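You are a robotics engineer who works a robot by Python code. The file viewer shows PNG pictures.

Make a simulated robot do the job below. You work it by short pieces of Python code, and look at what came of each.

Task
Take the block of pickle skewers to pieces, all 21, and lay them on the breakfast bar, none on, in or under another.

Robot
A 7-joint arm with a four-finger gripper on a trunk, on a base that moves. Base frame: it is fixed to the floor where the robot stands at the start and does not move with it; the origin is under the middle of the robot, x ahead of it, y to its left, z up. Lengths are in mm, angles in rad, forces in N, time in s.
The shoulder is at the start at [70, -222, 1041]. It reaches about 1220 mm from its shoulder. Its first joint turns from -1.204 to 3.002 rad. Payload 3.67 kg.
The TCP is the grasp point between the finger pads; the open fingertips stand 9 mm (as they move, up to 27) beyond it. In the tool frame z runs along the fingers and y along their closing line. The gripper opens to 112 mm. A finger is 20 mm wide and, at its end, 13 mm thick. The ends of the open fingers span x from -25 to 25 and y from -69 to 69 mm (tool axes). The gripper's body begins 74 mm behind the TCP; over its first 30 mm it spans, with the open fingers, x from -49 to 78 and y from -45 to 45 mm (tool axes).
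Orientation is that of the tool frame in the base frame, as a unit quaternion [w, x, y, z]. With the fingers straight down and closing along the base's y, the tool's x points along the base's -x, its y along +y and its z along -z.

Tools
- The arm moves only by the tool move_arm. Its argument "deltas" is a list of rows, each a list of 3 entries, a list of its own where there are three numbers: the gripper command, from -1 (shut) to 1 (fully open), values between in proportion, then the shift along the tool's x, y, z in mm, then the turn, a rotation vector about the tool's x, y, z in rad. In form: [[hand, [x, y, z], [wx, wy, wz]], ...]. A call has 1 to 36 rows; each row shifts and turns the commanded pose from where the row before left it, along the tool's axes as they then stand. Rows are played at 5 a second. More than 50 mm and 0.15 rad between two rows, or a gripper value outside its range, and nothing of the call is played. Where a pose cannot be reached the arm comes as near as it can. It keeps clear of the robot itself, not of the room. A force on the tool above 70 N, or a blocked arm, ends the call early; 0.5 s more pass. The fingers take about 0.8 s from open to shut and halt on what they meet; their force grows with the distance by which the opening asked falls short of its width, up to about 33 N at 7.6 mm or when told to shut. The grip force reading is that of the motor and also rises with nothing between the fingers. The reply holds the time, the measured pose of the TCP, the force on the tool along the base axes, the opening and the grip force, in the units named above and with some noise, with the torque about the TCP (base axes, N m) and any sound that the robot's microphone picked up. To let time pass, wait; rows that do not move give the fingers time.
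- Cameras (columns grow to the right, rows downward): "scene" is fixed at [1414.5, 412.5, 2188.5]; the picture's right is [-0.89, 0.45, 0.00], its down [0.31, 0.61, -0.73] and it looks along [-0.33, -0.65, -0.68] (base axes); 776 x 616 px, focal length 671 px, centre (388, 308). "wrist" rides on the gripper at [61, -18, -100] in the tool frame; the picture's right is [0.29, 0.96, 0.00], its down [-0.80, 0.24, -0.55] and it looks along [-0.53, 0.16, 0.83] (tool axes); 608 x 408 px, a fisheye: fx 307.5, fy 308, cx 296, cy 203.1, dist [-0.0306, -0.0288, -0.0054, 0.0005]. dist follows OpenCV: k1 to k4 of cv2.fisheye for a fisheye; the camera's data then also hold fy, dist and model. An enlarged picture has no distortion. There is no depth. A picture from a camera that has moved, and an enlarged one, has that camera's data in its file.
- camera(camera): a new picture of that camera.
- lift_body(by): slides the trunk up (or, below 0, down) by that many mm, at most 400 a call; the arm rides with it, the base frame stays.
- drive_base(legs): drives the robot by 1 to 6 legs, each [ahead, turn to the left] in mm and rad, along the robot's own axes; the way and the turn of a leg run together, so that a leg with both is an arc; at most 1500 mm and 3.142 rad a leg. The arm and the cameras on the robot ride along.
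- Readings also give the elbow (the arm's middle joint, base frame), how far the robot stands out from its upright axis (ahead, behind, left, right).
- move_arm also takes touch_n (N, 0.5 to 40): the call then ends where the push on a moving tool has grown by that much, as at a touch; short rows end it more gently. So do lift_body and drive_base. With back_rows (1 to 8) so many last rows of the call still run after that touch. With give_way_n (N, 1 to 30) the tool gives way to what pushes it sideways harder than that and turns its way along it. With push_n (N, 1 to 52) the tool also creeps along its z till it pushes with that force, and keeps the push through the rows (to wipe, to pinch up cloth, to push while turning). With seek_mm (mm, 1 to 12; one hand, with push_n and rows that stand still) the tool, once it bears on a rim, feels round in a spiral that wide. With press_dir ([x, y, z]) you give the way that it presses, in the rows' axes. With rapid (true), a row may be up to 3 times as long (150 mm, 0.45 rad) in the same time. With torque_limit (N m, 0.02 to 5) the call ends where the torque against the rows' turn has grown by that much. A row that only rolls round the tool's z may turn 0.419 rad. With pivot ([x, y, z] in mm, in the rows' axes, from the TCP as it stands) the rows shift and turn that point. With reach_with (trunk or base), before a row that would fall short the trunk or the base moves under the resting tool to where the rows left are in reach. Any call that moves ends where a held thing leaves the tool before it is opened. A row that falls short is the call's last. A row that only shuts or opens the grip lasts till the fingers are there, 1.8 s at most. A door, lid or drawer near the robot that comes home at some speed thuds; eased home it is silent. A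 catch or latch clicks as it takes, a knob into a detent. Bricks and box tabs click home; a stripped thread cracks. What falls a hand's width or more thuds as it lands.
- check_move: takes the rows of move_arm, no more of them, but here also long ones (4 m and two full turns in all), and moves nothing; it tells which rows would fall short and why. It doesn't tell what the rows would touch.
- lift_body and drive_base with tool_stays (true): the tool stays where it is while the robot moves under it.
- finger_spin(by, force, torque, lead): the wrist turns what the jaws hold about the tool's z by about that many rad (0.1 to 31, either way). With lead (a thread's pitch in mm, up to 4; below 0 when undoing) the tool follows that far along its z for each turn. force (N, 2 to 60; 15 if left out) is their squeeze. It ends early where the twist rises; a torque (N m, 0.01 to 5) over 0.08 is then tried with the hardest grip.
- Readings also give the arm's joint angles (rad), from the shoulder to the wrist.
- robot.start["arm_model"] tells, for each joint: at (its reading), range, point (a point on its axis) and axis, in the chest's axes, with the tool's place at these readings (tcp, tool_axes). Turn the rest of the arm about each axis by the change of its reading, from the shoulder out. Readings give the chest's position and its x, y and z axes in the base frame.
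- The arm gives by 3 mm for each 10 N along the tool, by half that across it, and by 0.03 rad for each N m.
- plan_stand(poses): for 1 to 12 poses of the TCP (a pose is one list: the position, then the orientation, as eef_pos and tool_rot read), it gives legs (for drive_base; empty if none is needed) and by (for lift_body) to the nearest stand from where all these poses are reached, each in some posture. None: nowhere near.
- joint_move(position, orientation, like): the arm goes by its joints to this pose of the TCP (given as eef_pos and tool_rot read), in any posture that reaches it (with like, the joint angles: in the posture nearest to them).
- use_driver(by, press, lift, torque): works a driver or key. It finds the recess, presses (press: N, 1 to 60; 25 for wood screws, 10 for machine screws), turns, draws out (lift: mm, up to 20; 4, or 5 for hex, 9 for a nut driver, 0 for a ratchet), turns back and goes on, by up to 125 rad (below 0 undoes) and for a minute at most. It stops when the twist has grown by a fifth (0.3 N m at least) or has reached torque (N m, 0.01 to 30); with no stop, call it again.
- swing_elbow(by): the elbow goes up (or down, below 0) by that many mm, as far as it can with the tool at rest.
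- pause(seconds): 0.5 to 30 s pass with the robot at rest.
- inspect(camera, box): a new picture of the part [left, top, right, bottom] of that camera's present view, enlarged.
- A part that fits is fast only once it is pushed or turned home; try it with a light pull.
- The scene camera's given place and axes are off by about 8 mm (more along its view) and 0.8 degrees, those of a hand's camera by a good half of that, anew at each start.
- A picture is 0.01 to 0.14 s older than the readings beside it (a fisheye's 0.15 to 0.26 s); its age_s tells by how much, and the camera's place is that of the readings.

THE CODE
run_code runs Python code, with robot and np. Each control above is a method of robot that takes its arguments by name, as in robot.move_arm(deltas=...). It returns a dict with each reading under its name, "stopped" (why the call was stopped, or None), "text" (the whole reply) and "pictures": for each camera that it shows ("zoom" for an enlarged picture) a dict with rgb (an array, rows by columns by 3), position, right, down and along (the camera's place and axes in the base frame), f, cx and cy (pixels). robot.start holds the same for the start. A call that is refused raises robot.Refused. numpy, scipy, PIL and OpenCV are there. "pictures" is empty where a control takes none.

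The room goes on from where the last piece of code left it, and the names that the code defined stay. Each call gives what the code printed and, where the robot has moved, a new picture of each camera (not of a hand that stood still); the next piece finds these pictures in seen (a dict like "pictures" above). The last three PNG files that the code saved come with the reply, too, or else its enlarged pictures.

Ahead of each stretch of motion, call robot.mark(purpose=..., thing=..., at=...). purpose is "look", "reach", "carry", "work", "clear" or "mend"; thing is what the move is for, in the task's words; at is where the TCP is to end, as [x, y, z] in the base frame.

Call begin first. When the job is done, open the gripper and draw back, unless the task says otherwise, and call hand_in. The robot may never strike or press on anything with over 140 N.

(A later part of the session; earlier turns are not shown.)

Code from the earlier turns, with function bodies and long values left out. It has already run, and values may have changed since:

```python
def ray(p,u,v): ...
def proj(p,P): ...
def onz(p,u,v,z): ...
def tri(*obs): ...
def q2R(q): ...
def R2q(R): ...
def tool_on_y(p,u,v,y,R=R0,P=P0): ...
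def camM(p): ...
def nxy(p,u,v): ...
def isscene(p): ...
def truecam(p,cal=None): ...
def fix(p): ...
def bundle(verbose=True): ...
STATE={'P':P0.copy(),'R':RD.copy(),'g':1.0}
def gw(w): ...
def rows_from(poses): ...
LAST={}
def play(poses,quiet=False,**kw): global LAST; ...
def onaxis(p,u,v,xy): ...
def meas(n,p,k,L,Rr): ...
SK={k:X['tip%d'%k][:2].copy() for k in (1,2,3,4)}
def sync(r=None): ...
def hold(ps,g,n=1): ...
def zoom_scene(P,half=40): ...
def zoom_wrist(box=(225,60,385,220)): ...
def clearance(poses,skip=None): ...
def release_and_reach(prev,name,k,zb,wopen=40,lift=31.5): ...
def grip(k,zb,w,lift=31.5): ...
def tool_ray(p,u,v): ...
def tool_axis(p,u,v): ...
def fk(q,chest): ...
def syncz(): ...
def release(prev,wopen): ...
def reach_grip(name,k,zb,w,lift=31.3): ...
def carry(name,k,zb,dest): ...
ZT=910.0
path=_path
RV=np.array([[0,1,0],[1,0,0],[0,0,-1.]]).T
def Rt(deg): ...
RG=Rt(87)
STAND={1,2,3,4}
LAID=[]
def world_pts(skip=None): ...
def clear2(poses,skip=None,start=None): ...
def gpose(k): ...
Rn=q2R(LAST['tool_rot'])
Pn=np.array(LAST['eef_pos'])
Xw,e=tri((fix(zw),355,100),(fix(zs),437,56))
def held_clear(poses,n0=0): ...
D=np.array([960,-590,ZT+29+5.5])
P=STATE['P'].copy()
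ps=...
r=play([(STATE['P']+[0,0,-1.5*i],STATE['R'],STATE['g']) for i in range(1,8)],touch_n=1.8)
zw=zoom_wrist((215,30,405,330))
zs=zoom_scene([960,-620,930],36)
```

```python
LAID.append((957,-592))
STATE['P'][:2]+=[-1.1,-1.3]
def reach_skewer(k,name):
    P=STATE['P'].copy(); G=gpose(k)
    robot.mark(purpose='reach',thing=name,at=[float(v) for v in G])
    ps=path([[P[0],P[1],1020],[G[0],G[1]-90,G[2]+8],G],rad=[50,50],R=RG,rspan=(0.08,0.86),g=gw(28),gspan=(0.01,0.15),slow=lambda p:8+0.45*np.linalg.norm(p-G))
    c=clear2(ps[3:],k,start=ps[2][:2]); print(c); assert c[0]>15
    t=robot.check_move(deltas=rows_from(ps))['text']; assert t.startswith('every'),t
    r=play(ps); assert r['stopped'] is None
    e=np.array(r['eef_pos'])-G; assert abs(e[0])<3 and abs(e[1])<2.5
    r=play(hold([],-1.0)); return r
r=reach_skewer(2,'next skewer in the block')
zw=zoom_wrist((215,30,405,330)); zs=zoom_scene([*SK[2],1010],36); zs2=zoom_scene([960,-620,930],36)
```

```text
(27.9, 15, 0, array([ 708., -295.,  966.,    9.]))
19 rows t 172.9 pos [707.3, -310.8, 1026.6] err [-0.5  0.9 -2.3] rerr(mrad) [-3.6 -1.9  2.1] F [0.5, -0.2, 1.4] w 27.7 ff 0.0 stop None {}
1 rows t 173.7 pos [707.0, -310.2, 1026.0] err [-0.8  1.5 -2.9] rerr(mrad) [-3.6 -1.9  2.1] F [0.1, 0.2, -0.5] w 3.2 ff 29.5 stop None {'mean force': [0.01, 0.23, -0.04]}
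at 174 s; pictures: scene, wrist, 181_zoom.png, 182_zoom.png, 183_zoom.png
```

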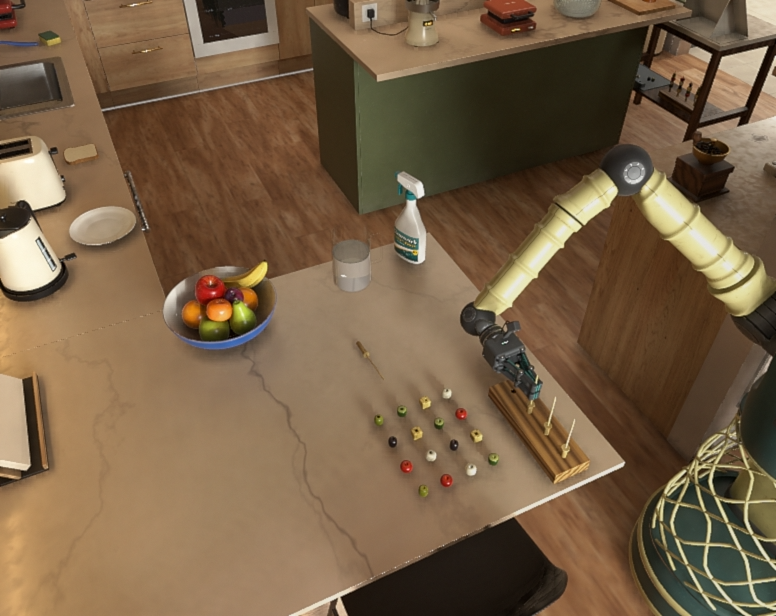

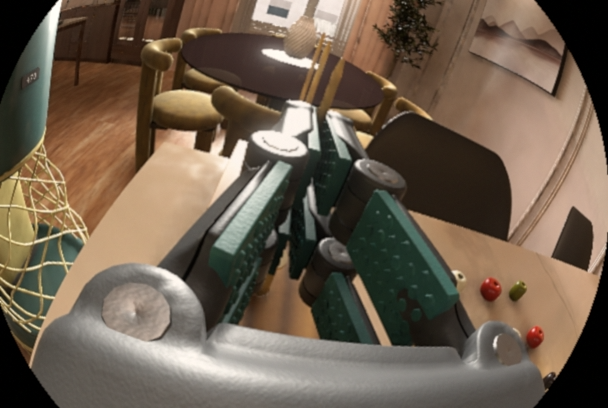

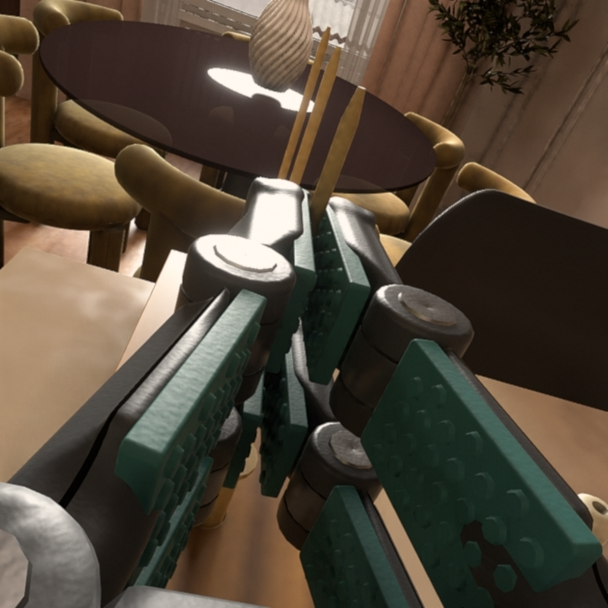

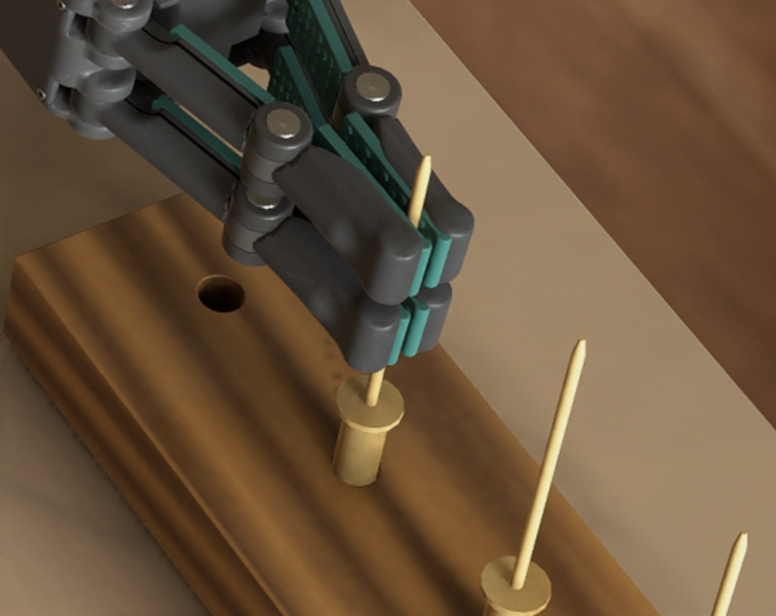

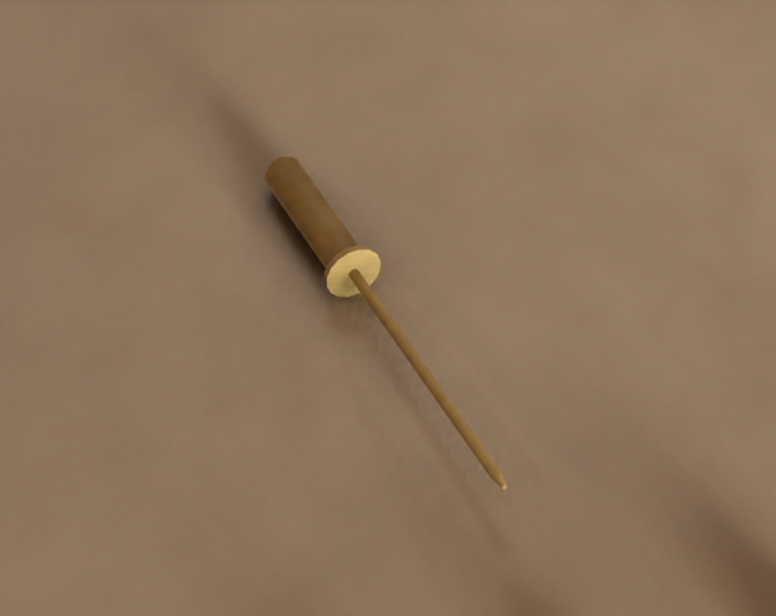

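```python
def lay_skewer(k,name,x):
    assert LAST['finger_force']>20 and 2<LAST['grip_width']<4.5
    STATE['P'][2]=0.4*STATE['P'][2]+0.6*LAST['eef_pos'][2]
    P=STATE['P'].copy(); STAND.discard(k)
    D=np.array([x,-590,ZT+28.5+5]); robot.mark(purpose='carry',thing=name,at=[float(x),-590.,ZT+28.5])
    pts=[[P[0],P[1],P[2]+62],[P[0]+0.25*(x-P[0]),-490,1075],[D[0],D[1],1010],D]
    L=sum(np.linalg.norm(np.array(a)-b) for a,b in zip([P]+pts[:-1],pts))
    ps=path(pts,rad=[26,60,45],R=RV,rspan=(48/L,0.92),slow=lambda p:11 if (p[1]>P[1]-1 and p[2]<P[2]+28) else 8+0.5*np.linalg.norm(p-D))
    c=clear2(ps);h=held_clear(ps,4); print(len(ps),c,h); assert c[0]>15 and h[0]>10 and min(h[1])>=4
    t=robot.check_move(deltas=rows_from(ps))['text']; assert t.startswith('every'),t
    r=play(ps); assert r['stopped'] is None and r['grip_width']>2
    r=play([(STATE['P']+[0,0,-1.5*i],STATE['R'],STATE['g']) for i in range(1,8)],touch_n=1.8)
    assert r['stopped'] and r['eef_pos'][2]<941.5
    release(name,15.5); LAID.append((x,-590))
lay_skewer(2,'second skewer',885)
zw=zoom_wrist((215,30,405,330))
STATE['P'][:2]+=[-0.3,0.8]
r=reach_skewer(3,'third skewer in the block')
zs=zoom_scene([*SK[3],1010],36); zs2=zoom_scene([900,-620,930],44)
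```

```text
21 (36.2, 0, 3, array([ 660., -390.,  945.,    0.])) (np.float64(27.2), [60, 56, 54, 54, 56, 59, 61, 64, 67, 70, 73, 75, 70, 46, 24, 11, 5])
21 rows t 178.5 pos [884.9, -590.1, 943.4] err [-0.1 -0.1 -0.1] rerr(mrad) [ 4.2 -1.4 -2.8] F [-0.3, -1.2, 0.5] w 3.2 ff 29.6 stop None {}
7 rows t 180.2 pos [884.7, -590.4, 937.9] err [-0.3 -0.4  4.9] rerr(mrad) [ 4.2 -1.4 -5.7] F [-0.1, 0.2, -0.1] w 3.2 ff 29.3 stop stopped in row 6: the force on the tool changed by as much as was asked; the commanded pose now lies on the row's line, as far along as the tool got {}
1 rows t 180.7 pos [884.7, -589.6, 939.2] err [-0.3  0.4  1.3] rerr(mrad) [ 4.2 -1.4 -2.8] F [-0.5, -0.4, 0.6] w 14.9 ff 0.0 stop None {'mean force': [0.13, 0.48, -0.18]}
(27.9, 15, 0, array([ 709., -228.,  966.,    9.]))
19 rows t 184.9 pos [710.3, -243.8, 1029.3] err [0.8 1.3 0.4] rerr(mrad) [-5.6 -0.2 -6. ] F [-0.3, 0.5, 0.0] w 27.9 ff 0.1 stop None {}
1 rows t 185.7 pos [710.2, -245.1, 1028.0] err [ 0.7  0.  -0.9] rerr(mrad) [-2.7  1.  -1. ] F [-0.5, 0.8, 0.2] w 3.4 ff 29.6 stop None {'mean force': [-0.35, 0.42, 0.2]}
at 186 s; pictures: scene, wrist, 189_zoom.png, 193_zoom.png, 194_zoom.png
```

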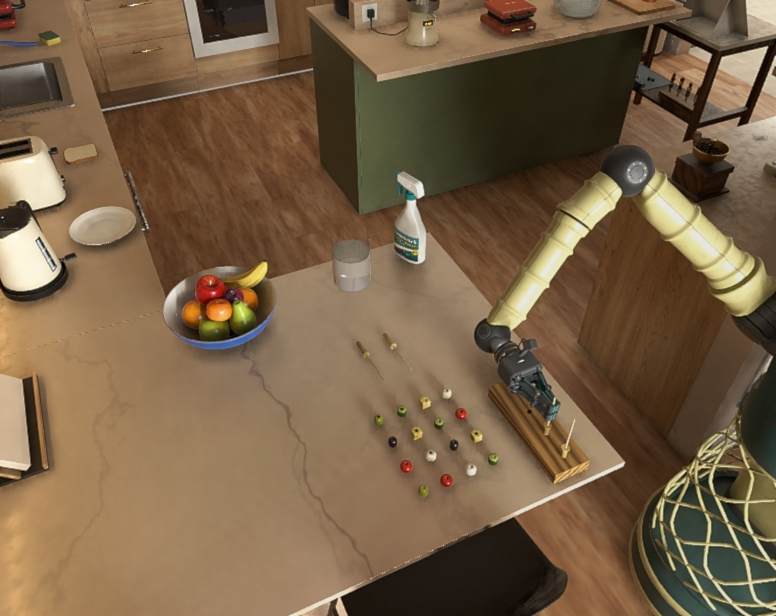

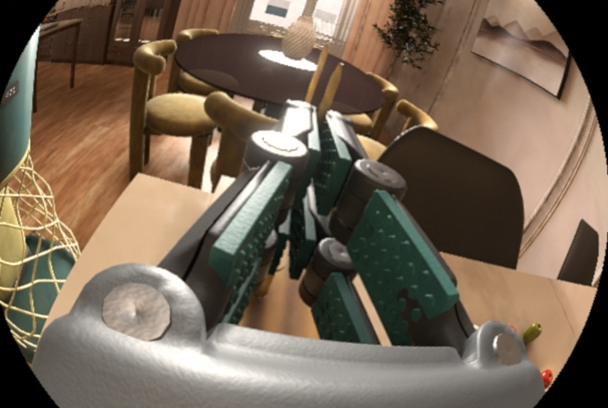

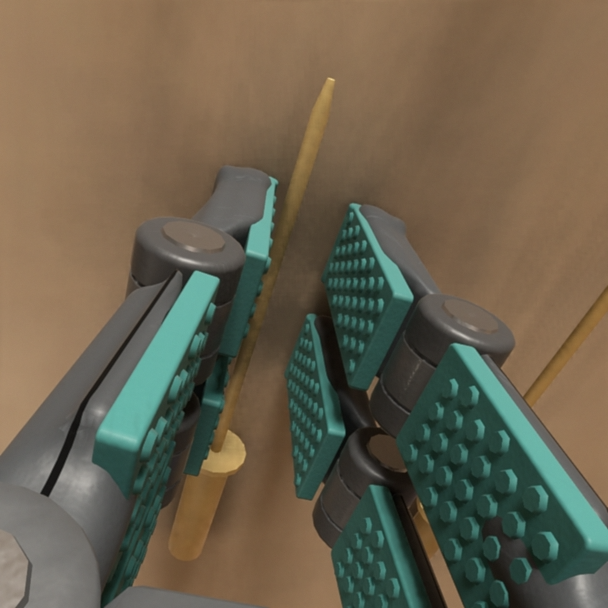

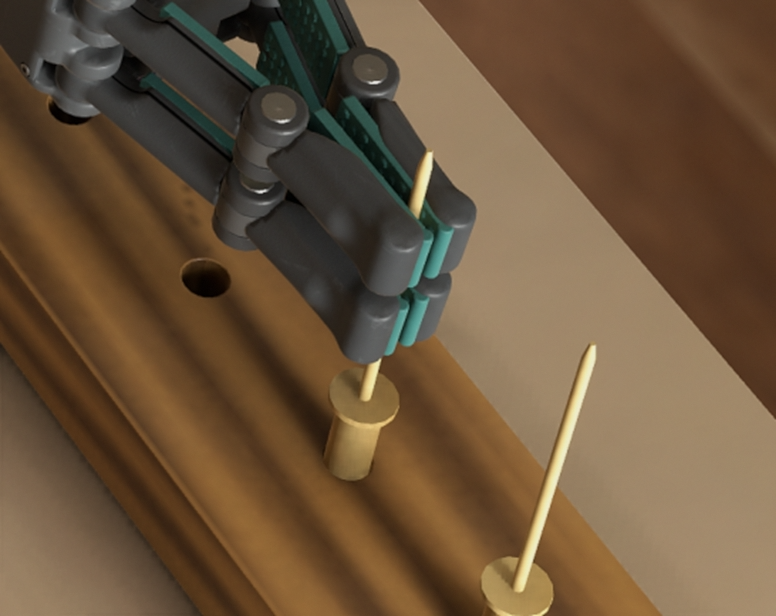

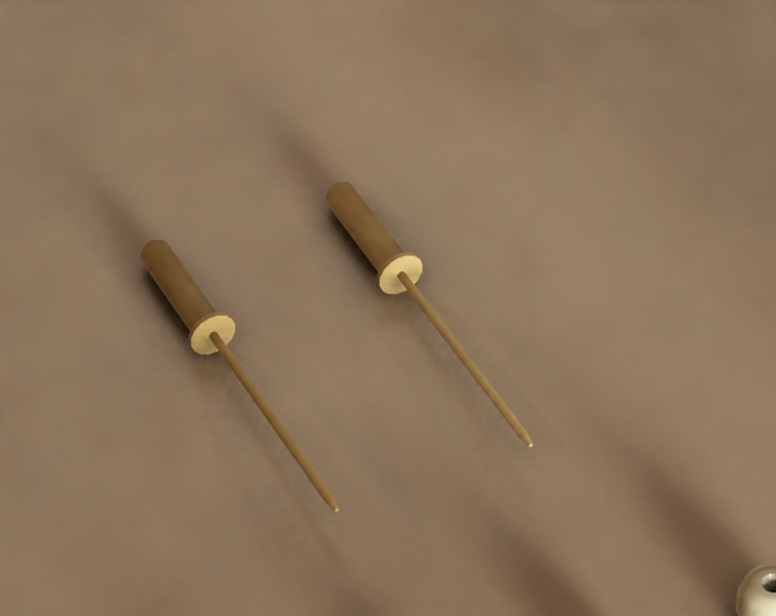

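```python
lay_skewer(3,'third skewer',810)
zw=zoom_wrist((215,30,405,330))
r=reach_skewer(4,'last skewer in the block')
zs=zoom_scene([*SK[4],1010],36); zs2=zoom_scene([880,-620,930],44)
```

```text
21 (32.9, 0, 5, array([ 660., -400.,  945.,    0.])) (np.float64(27.5), [61, 58, 56, 57, 59, 63, 69, 74, 79, 83, 85, 83, 73, 47, 25, 11, 5])
21 rows t 190.4 pos [809.4, -588.4, 944.8] err [-0.6  1.6  1.3] rerr(mrad) [ 4.2 -1.4 -1.4] F [-0.7, 0.4, 0.1] w 3.4 ff 29.1 stop None {}
7 rows t 192.2 pos [810.8, -590.7, 938.8] err [ 0.8 -0.7  5.8] rerr(mrad) [-5.7  0.   0. ] F [0.0, 1.7, 1.3] w 3.4 ff 29.4 stop stopped in row 6: the force on the tool changed by as much as was asked; the commanded pose now lies on the row's line, as far along as the tool got {}
1 rows t 192.7 pos [809.3, -589.9, 937.6] err [-0.7  0.1 -1.2] rerr(mrad) [-5.7  0.   0. ] F [-0.3, -0.2, -0.3] w 14.6 ff 0.0 stop None {'mean force': [0.02, 0.05, 0.47]}
(27.9, 16, 0, array([ 711., -162.,  966.,    9.]))
20 rows t 197.0 pos [712.2, -179.8, 1028.0] err [ 1.1 -1.  -0.9] rerr(mrad) [-1.6 -2.   0.1] F [-0.1, 0.1, -0.1] w 26.4 ff 0.0 stop None {}
1 rows t 197.8 pos [712.3, -179.2, 1028.5] err [ 1.2 -0.4 -0.4] rerr(mrad) [-0.7 -1.  -1. ] F [-0.6, 0.3, 0.2] w 3.3 ff 29.0 stop None {'mean force': [-0.39, -0.06, 0.22]}
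at 198 s; pictures: scene, wrist, 200_zoom.png, 204_zoom.png, 205_zoom.png
```

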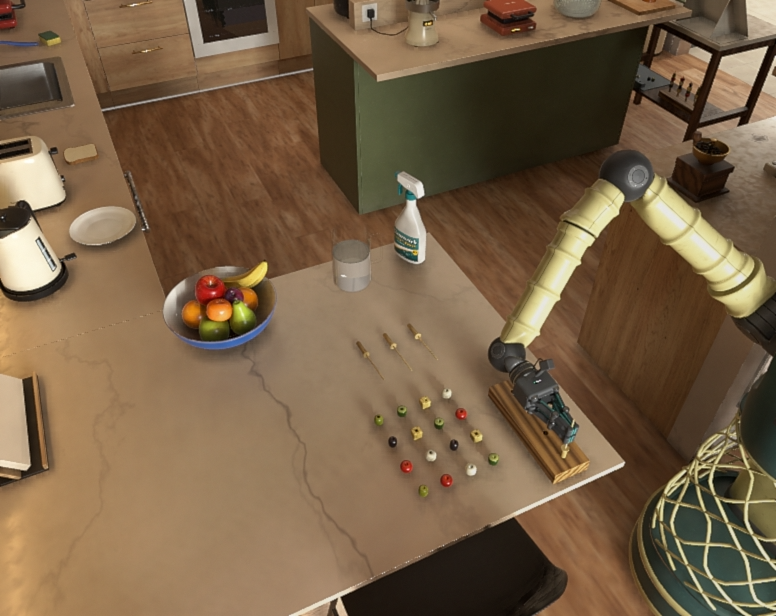

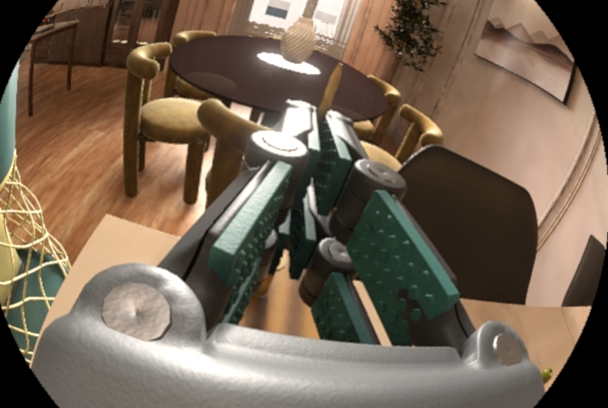

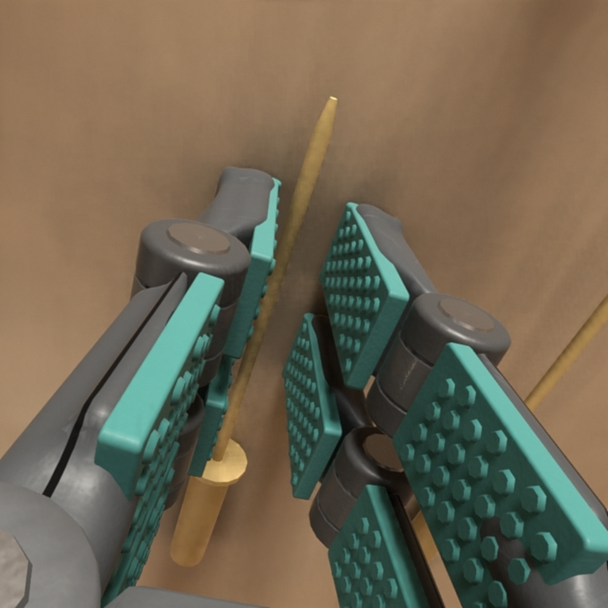

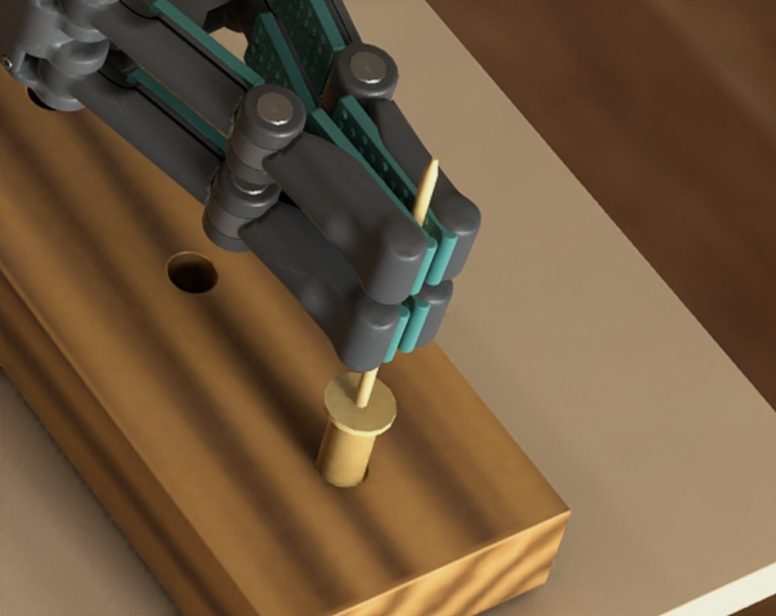

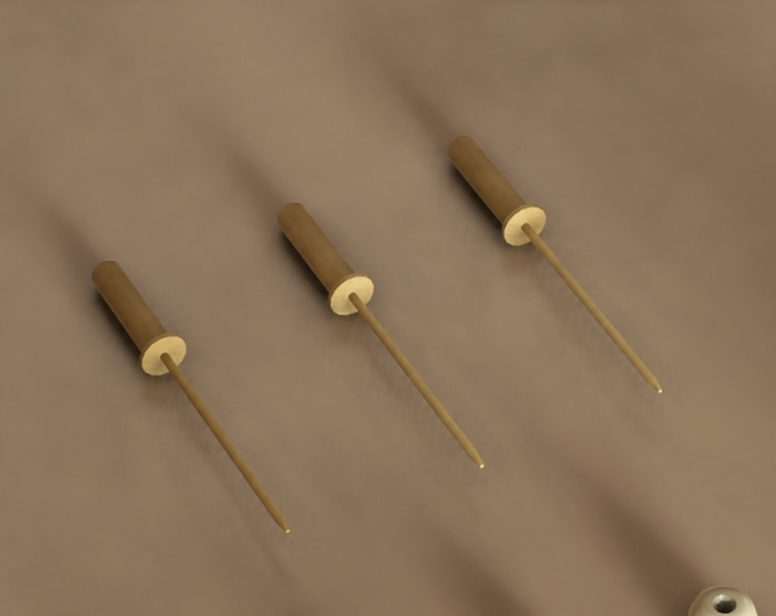

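```python
lay_skewer(4,'last skewer',735)
P=STATE['P'].copy(); E=[640,-540,1160]
robot.mark(purpose='clear',thing='last skewer',at=E)
ps=path([[P[0],P[1],1070],E],rad=70,g=1.0,gspan=(0.015,0.7))
print(robot.check_move(deltas=rows_from(ps))['text'])
r=play(ps)
F1=robot.inspect(camera='scene', box=[340,300,610,514])['pictures']['zoom']
F2=robot.inspect(camera='scene', box=[362,380,512,502])['pictures']['zoom']
F3=robot.inspect(camera='scene', box=[470,340,630,500])['pictures']['zoom']
```

```text
21 (32.3, 0, 5, array([ 660., -340.,  945.,    0.])) (np.float64(29.0), [62, 59, 57, 58, 60, 65, 71, 79, 87, 93, 96, 92, 77, 49, 26, 11, 5])
21 rows t 202.4 pos [734.6, -591.0, 943.6] err [-0.4 -1.   0.1] rerr(mrad) [-2.8 -0.  -5.7] F [0.0, -0.6, 0.1] w 3.3 ff 29.6 stop None {}
7 rows t 204.0 pos [734.6, -589.4, 939.4] err [-0.4  0.6  6.4] rerr(mrad) [-2.8  2.8 -5.7] F [1.0, 0.3, -0.7] w 3.3 ff 29.5 stop stopped in row 5: the force on the tool changed by as much as was asked; the commanded pose now lies on the row's line, as far along as the tool got {}
1 rows t 204.5 pos [734.9, -589.6, 939.7] err [-0.1  0.4  0.3] rerr(mrad) [-2.8  2.8 -5.7] F [0.7, 0.4, -0.3] w 15.0 ff 0.1 stop None {'mean force': [-0.16, -0.24, -0.18]}
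every row is in reach
10 rows t 207.0 pos [638.7, -538.3, 1158.6] err [-1.3  1.7 -1.4] rerr(mrad) [-4.2 -7.1 -5.7] F [-0.9, 0.0, 0.0] w 111.4 ff 0.1 stop None {}
at 207 s; pictures: scene, wrist, 213_zoom.png, 214_zoom.png, 215_zoom.png
```

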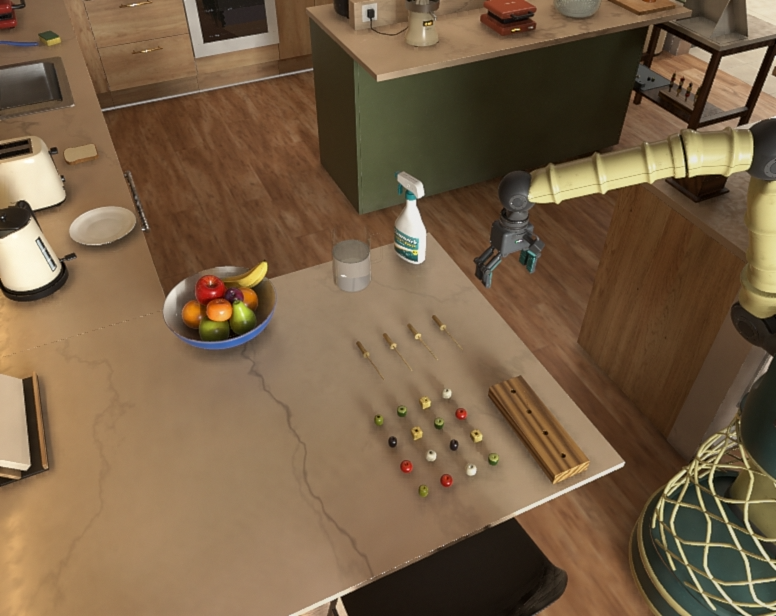

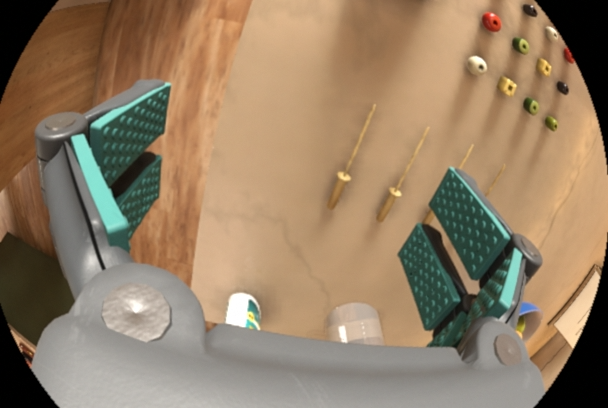

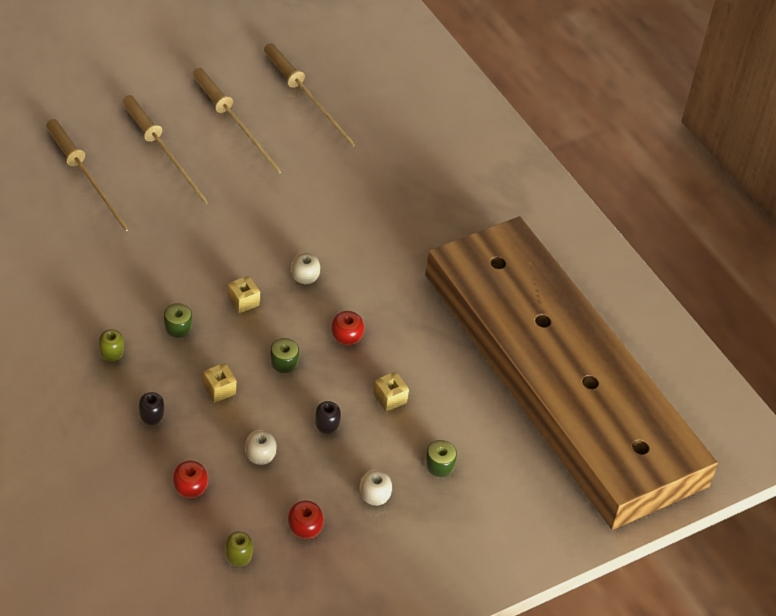

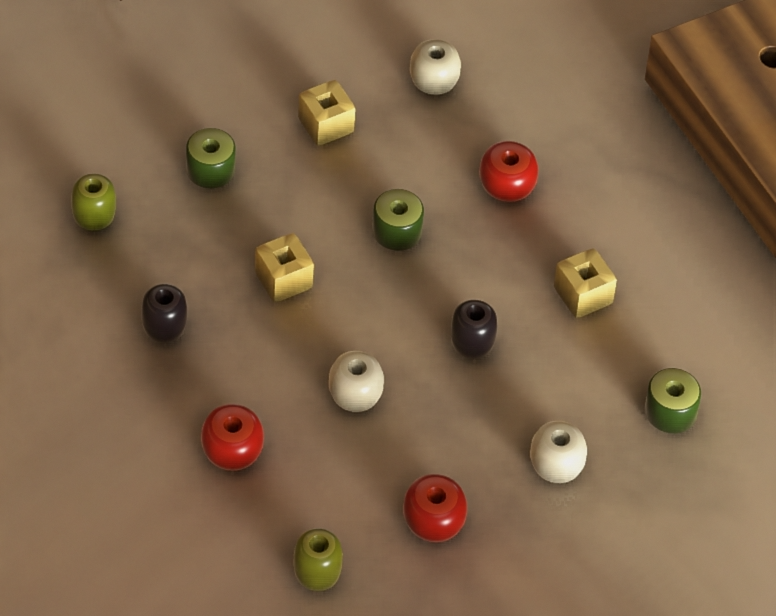

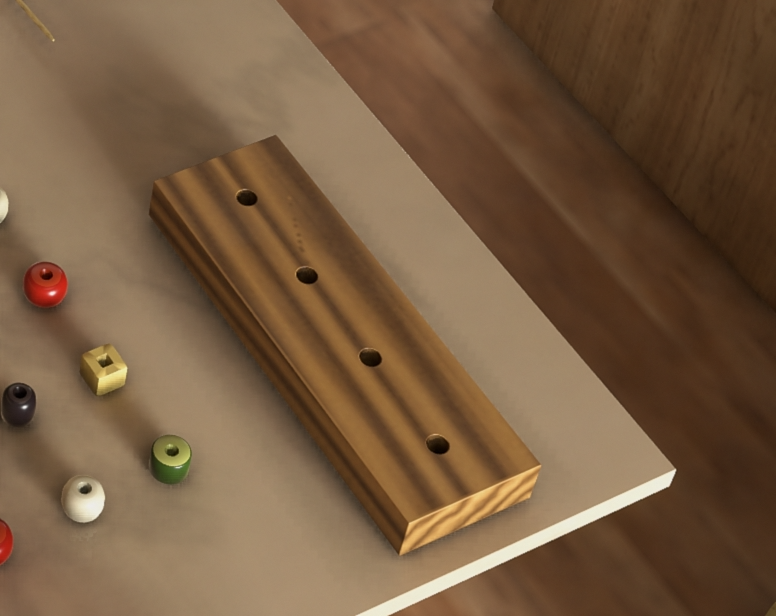

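Request:
hand_in()

```text
Handed in.
```

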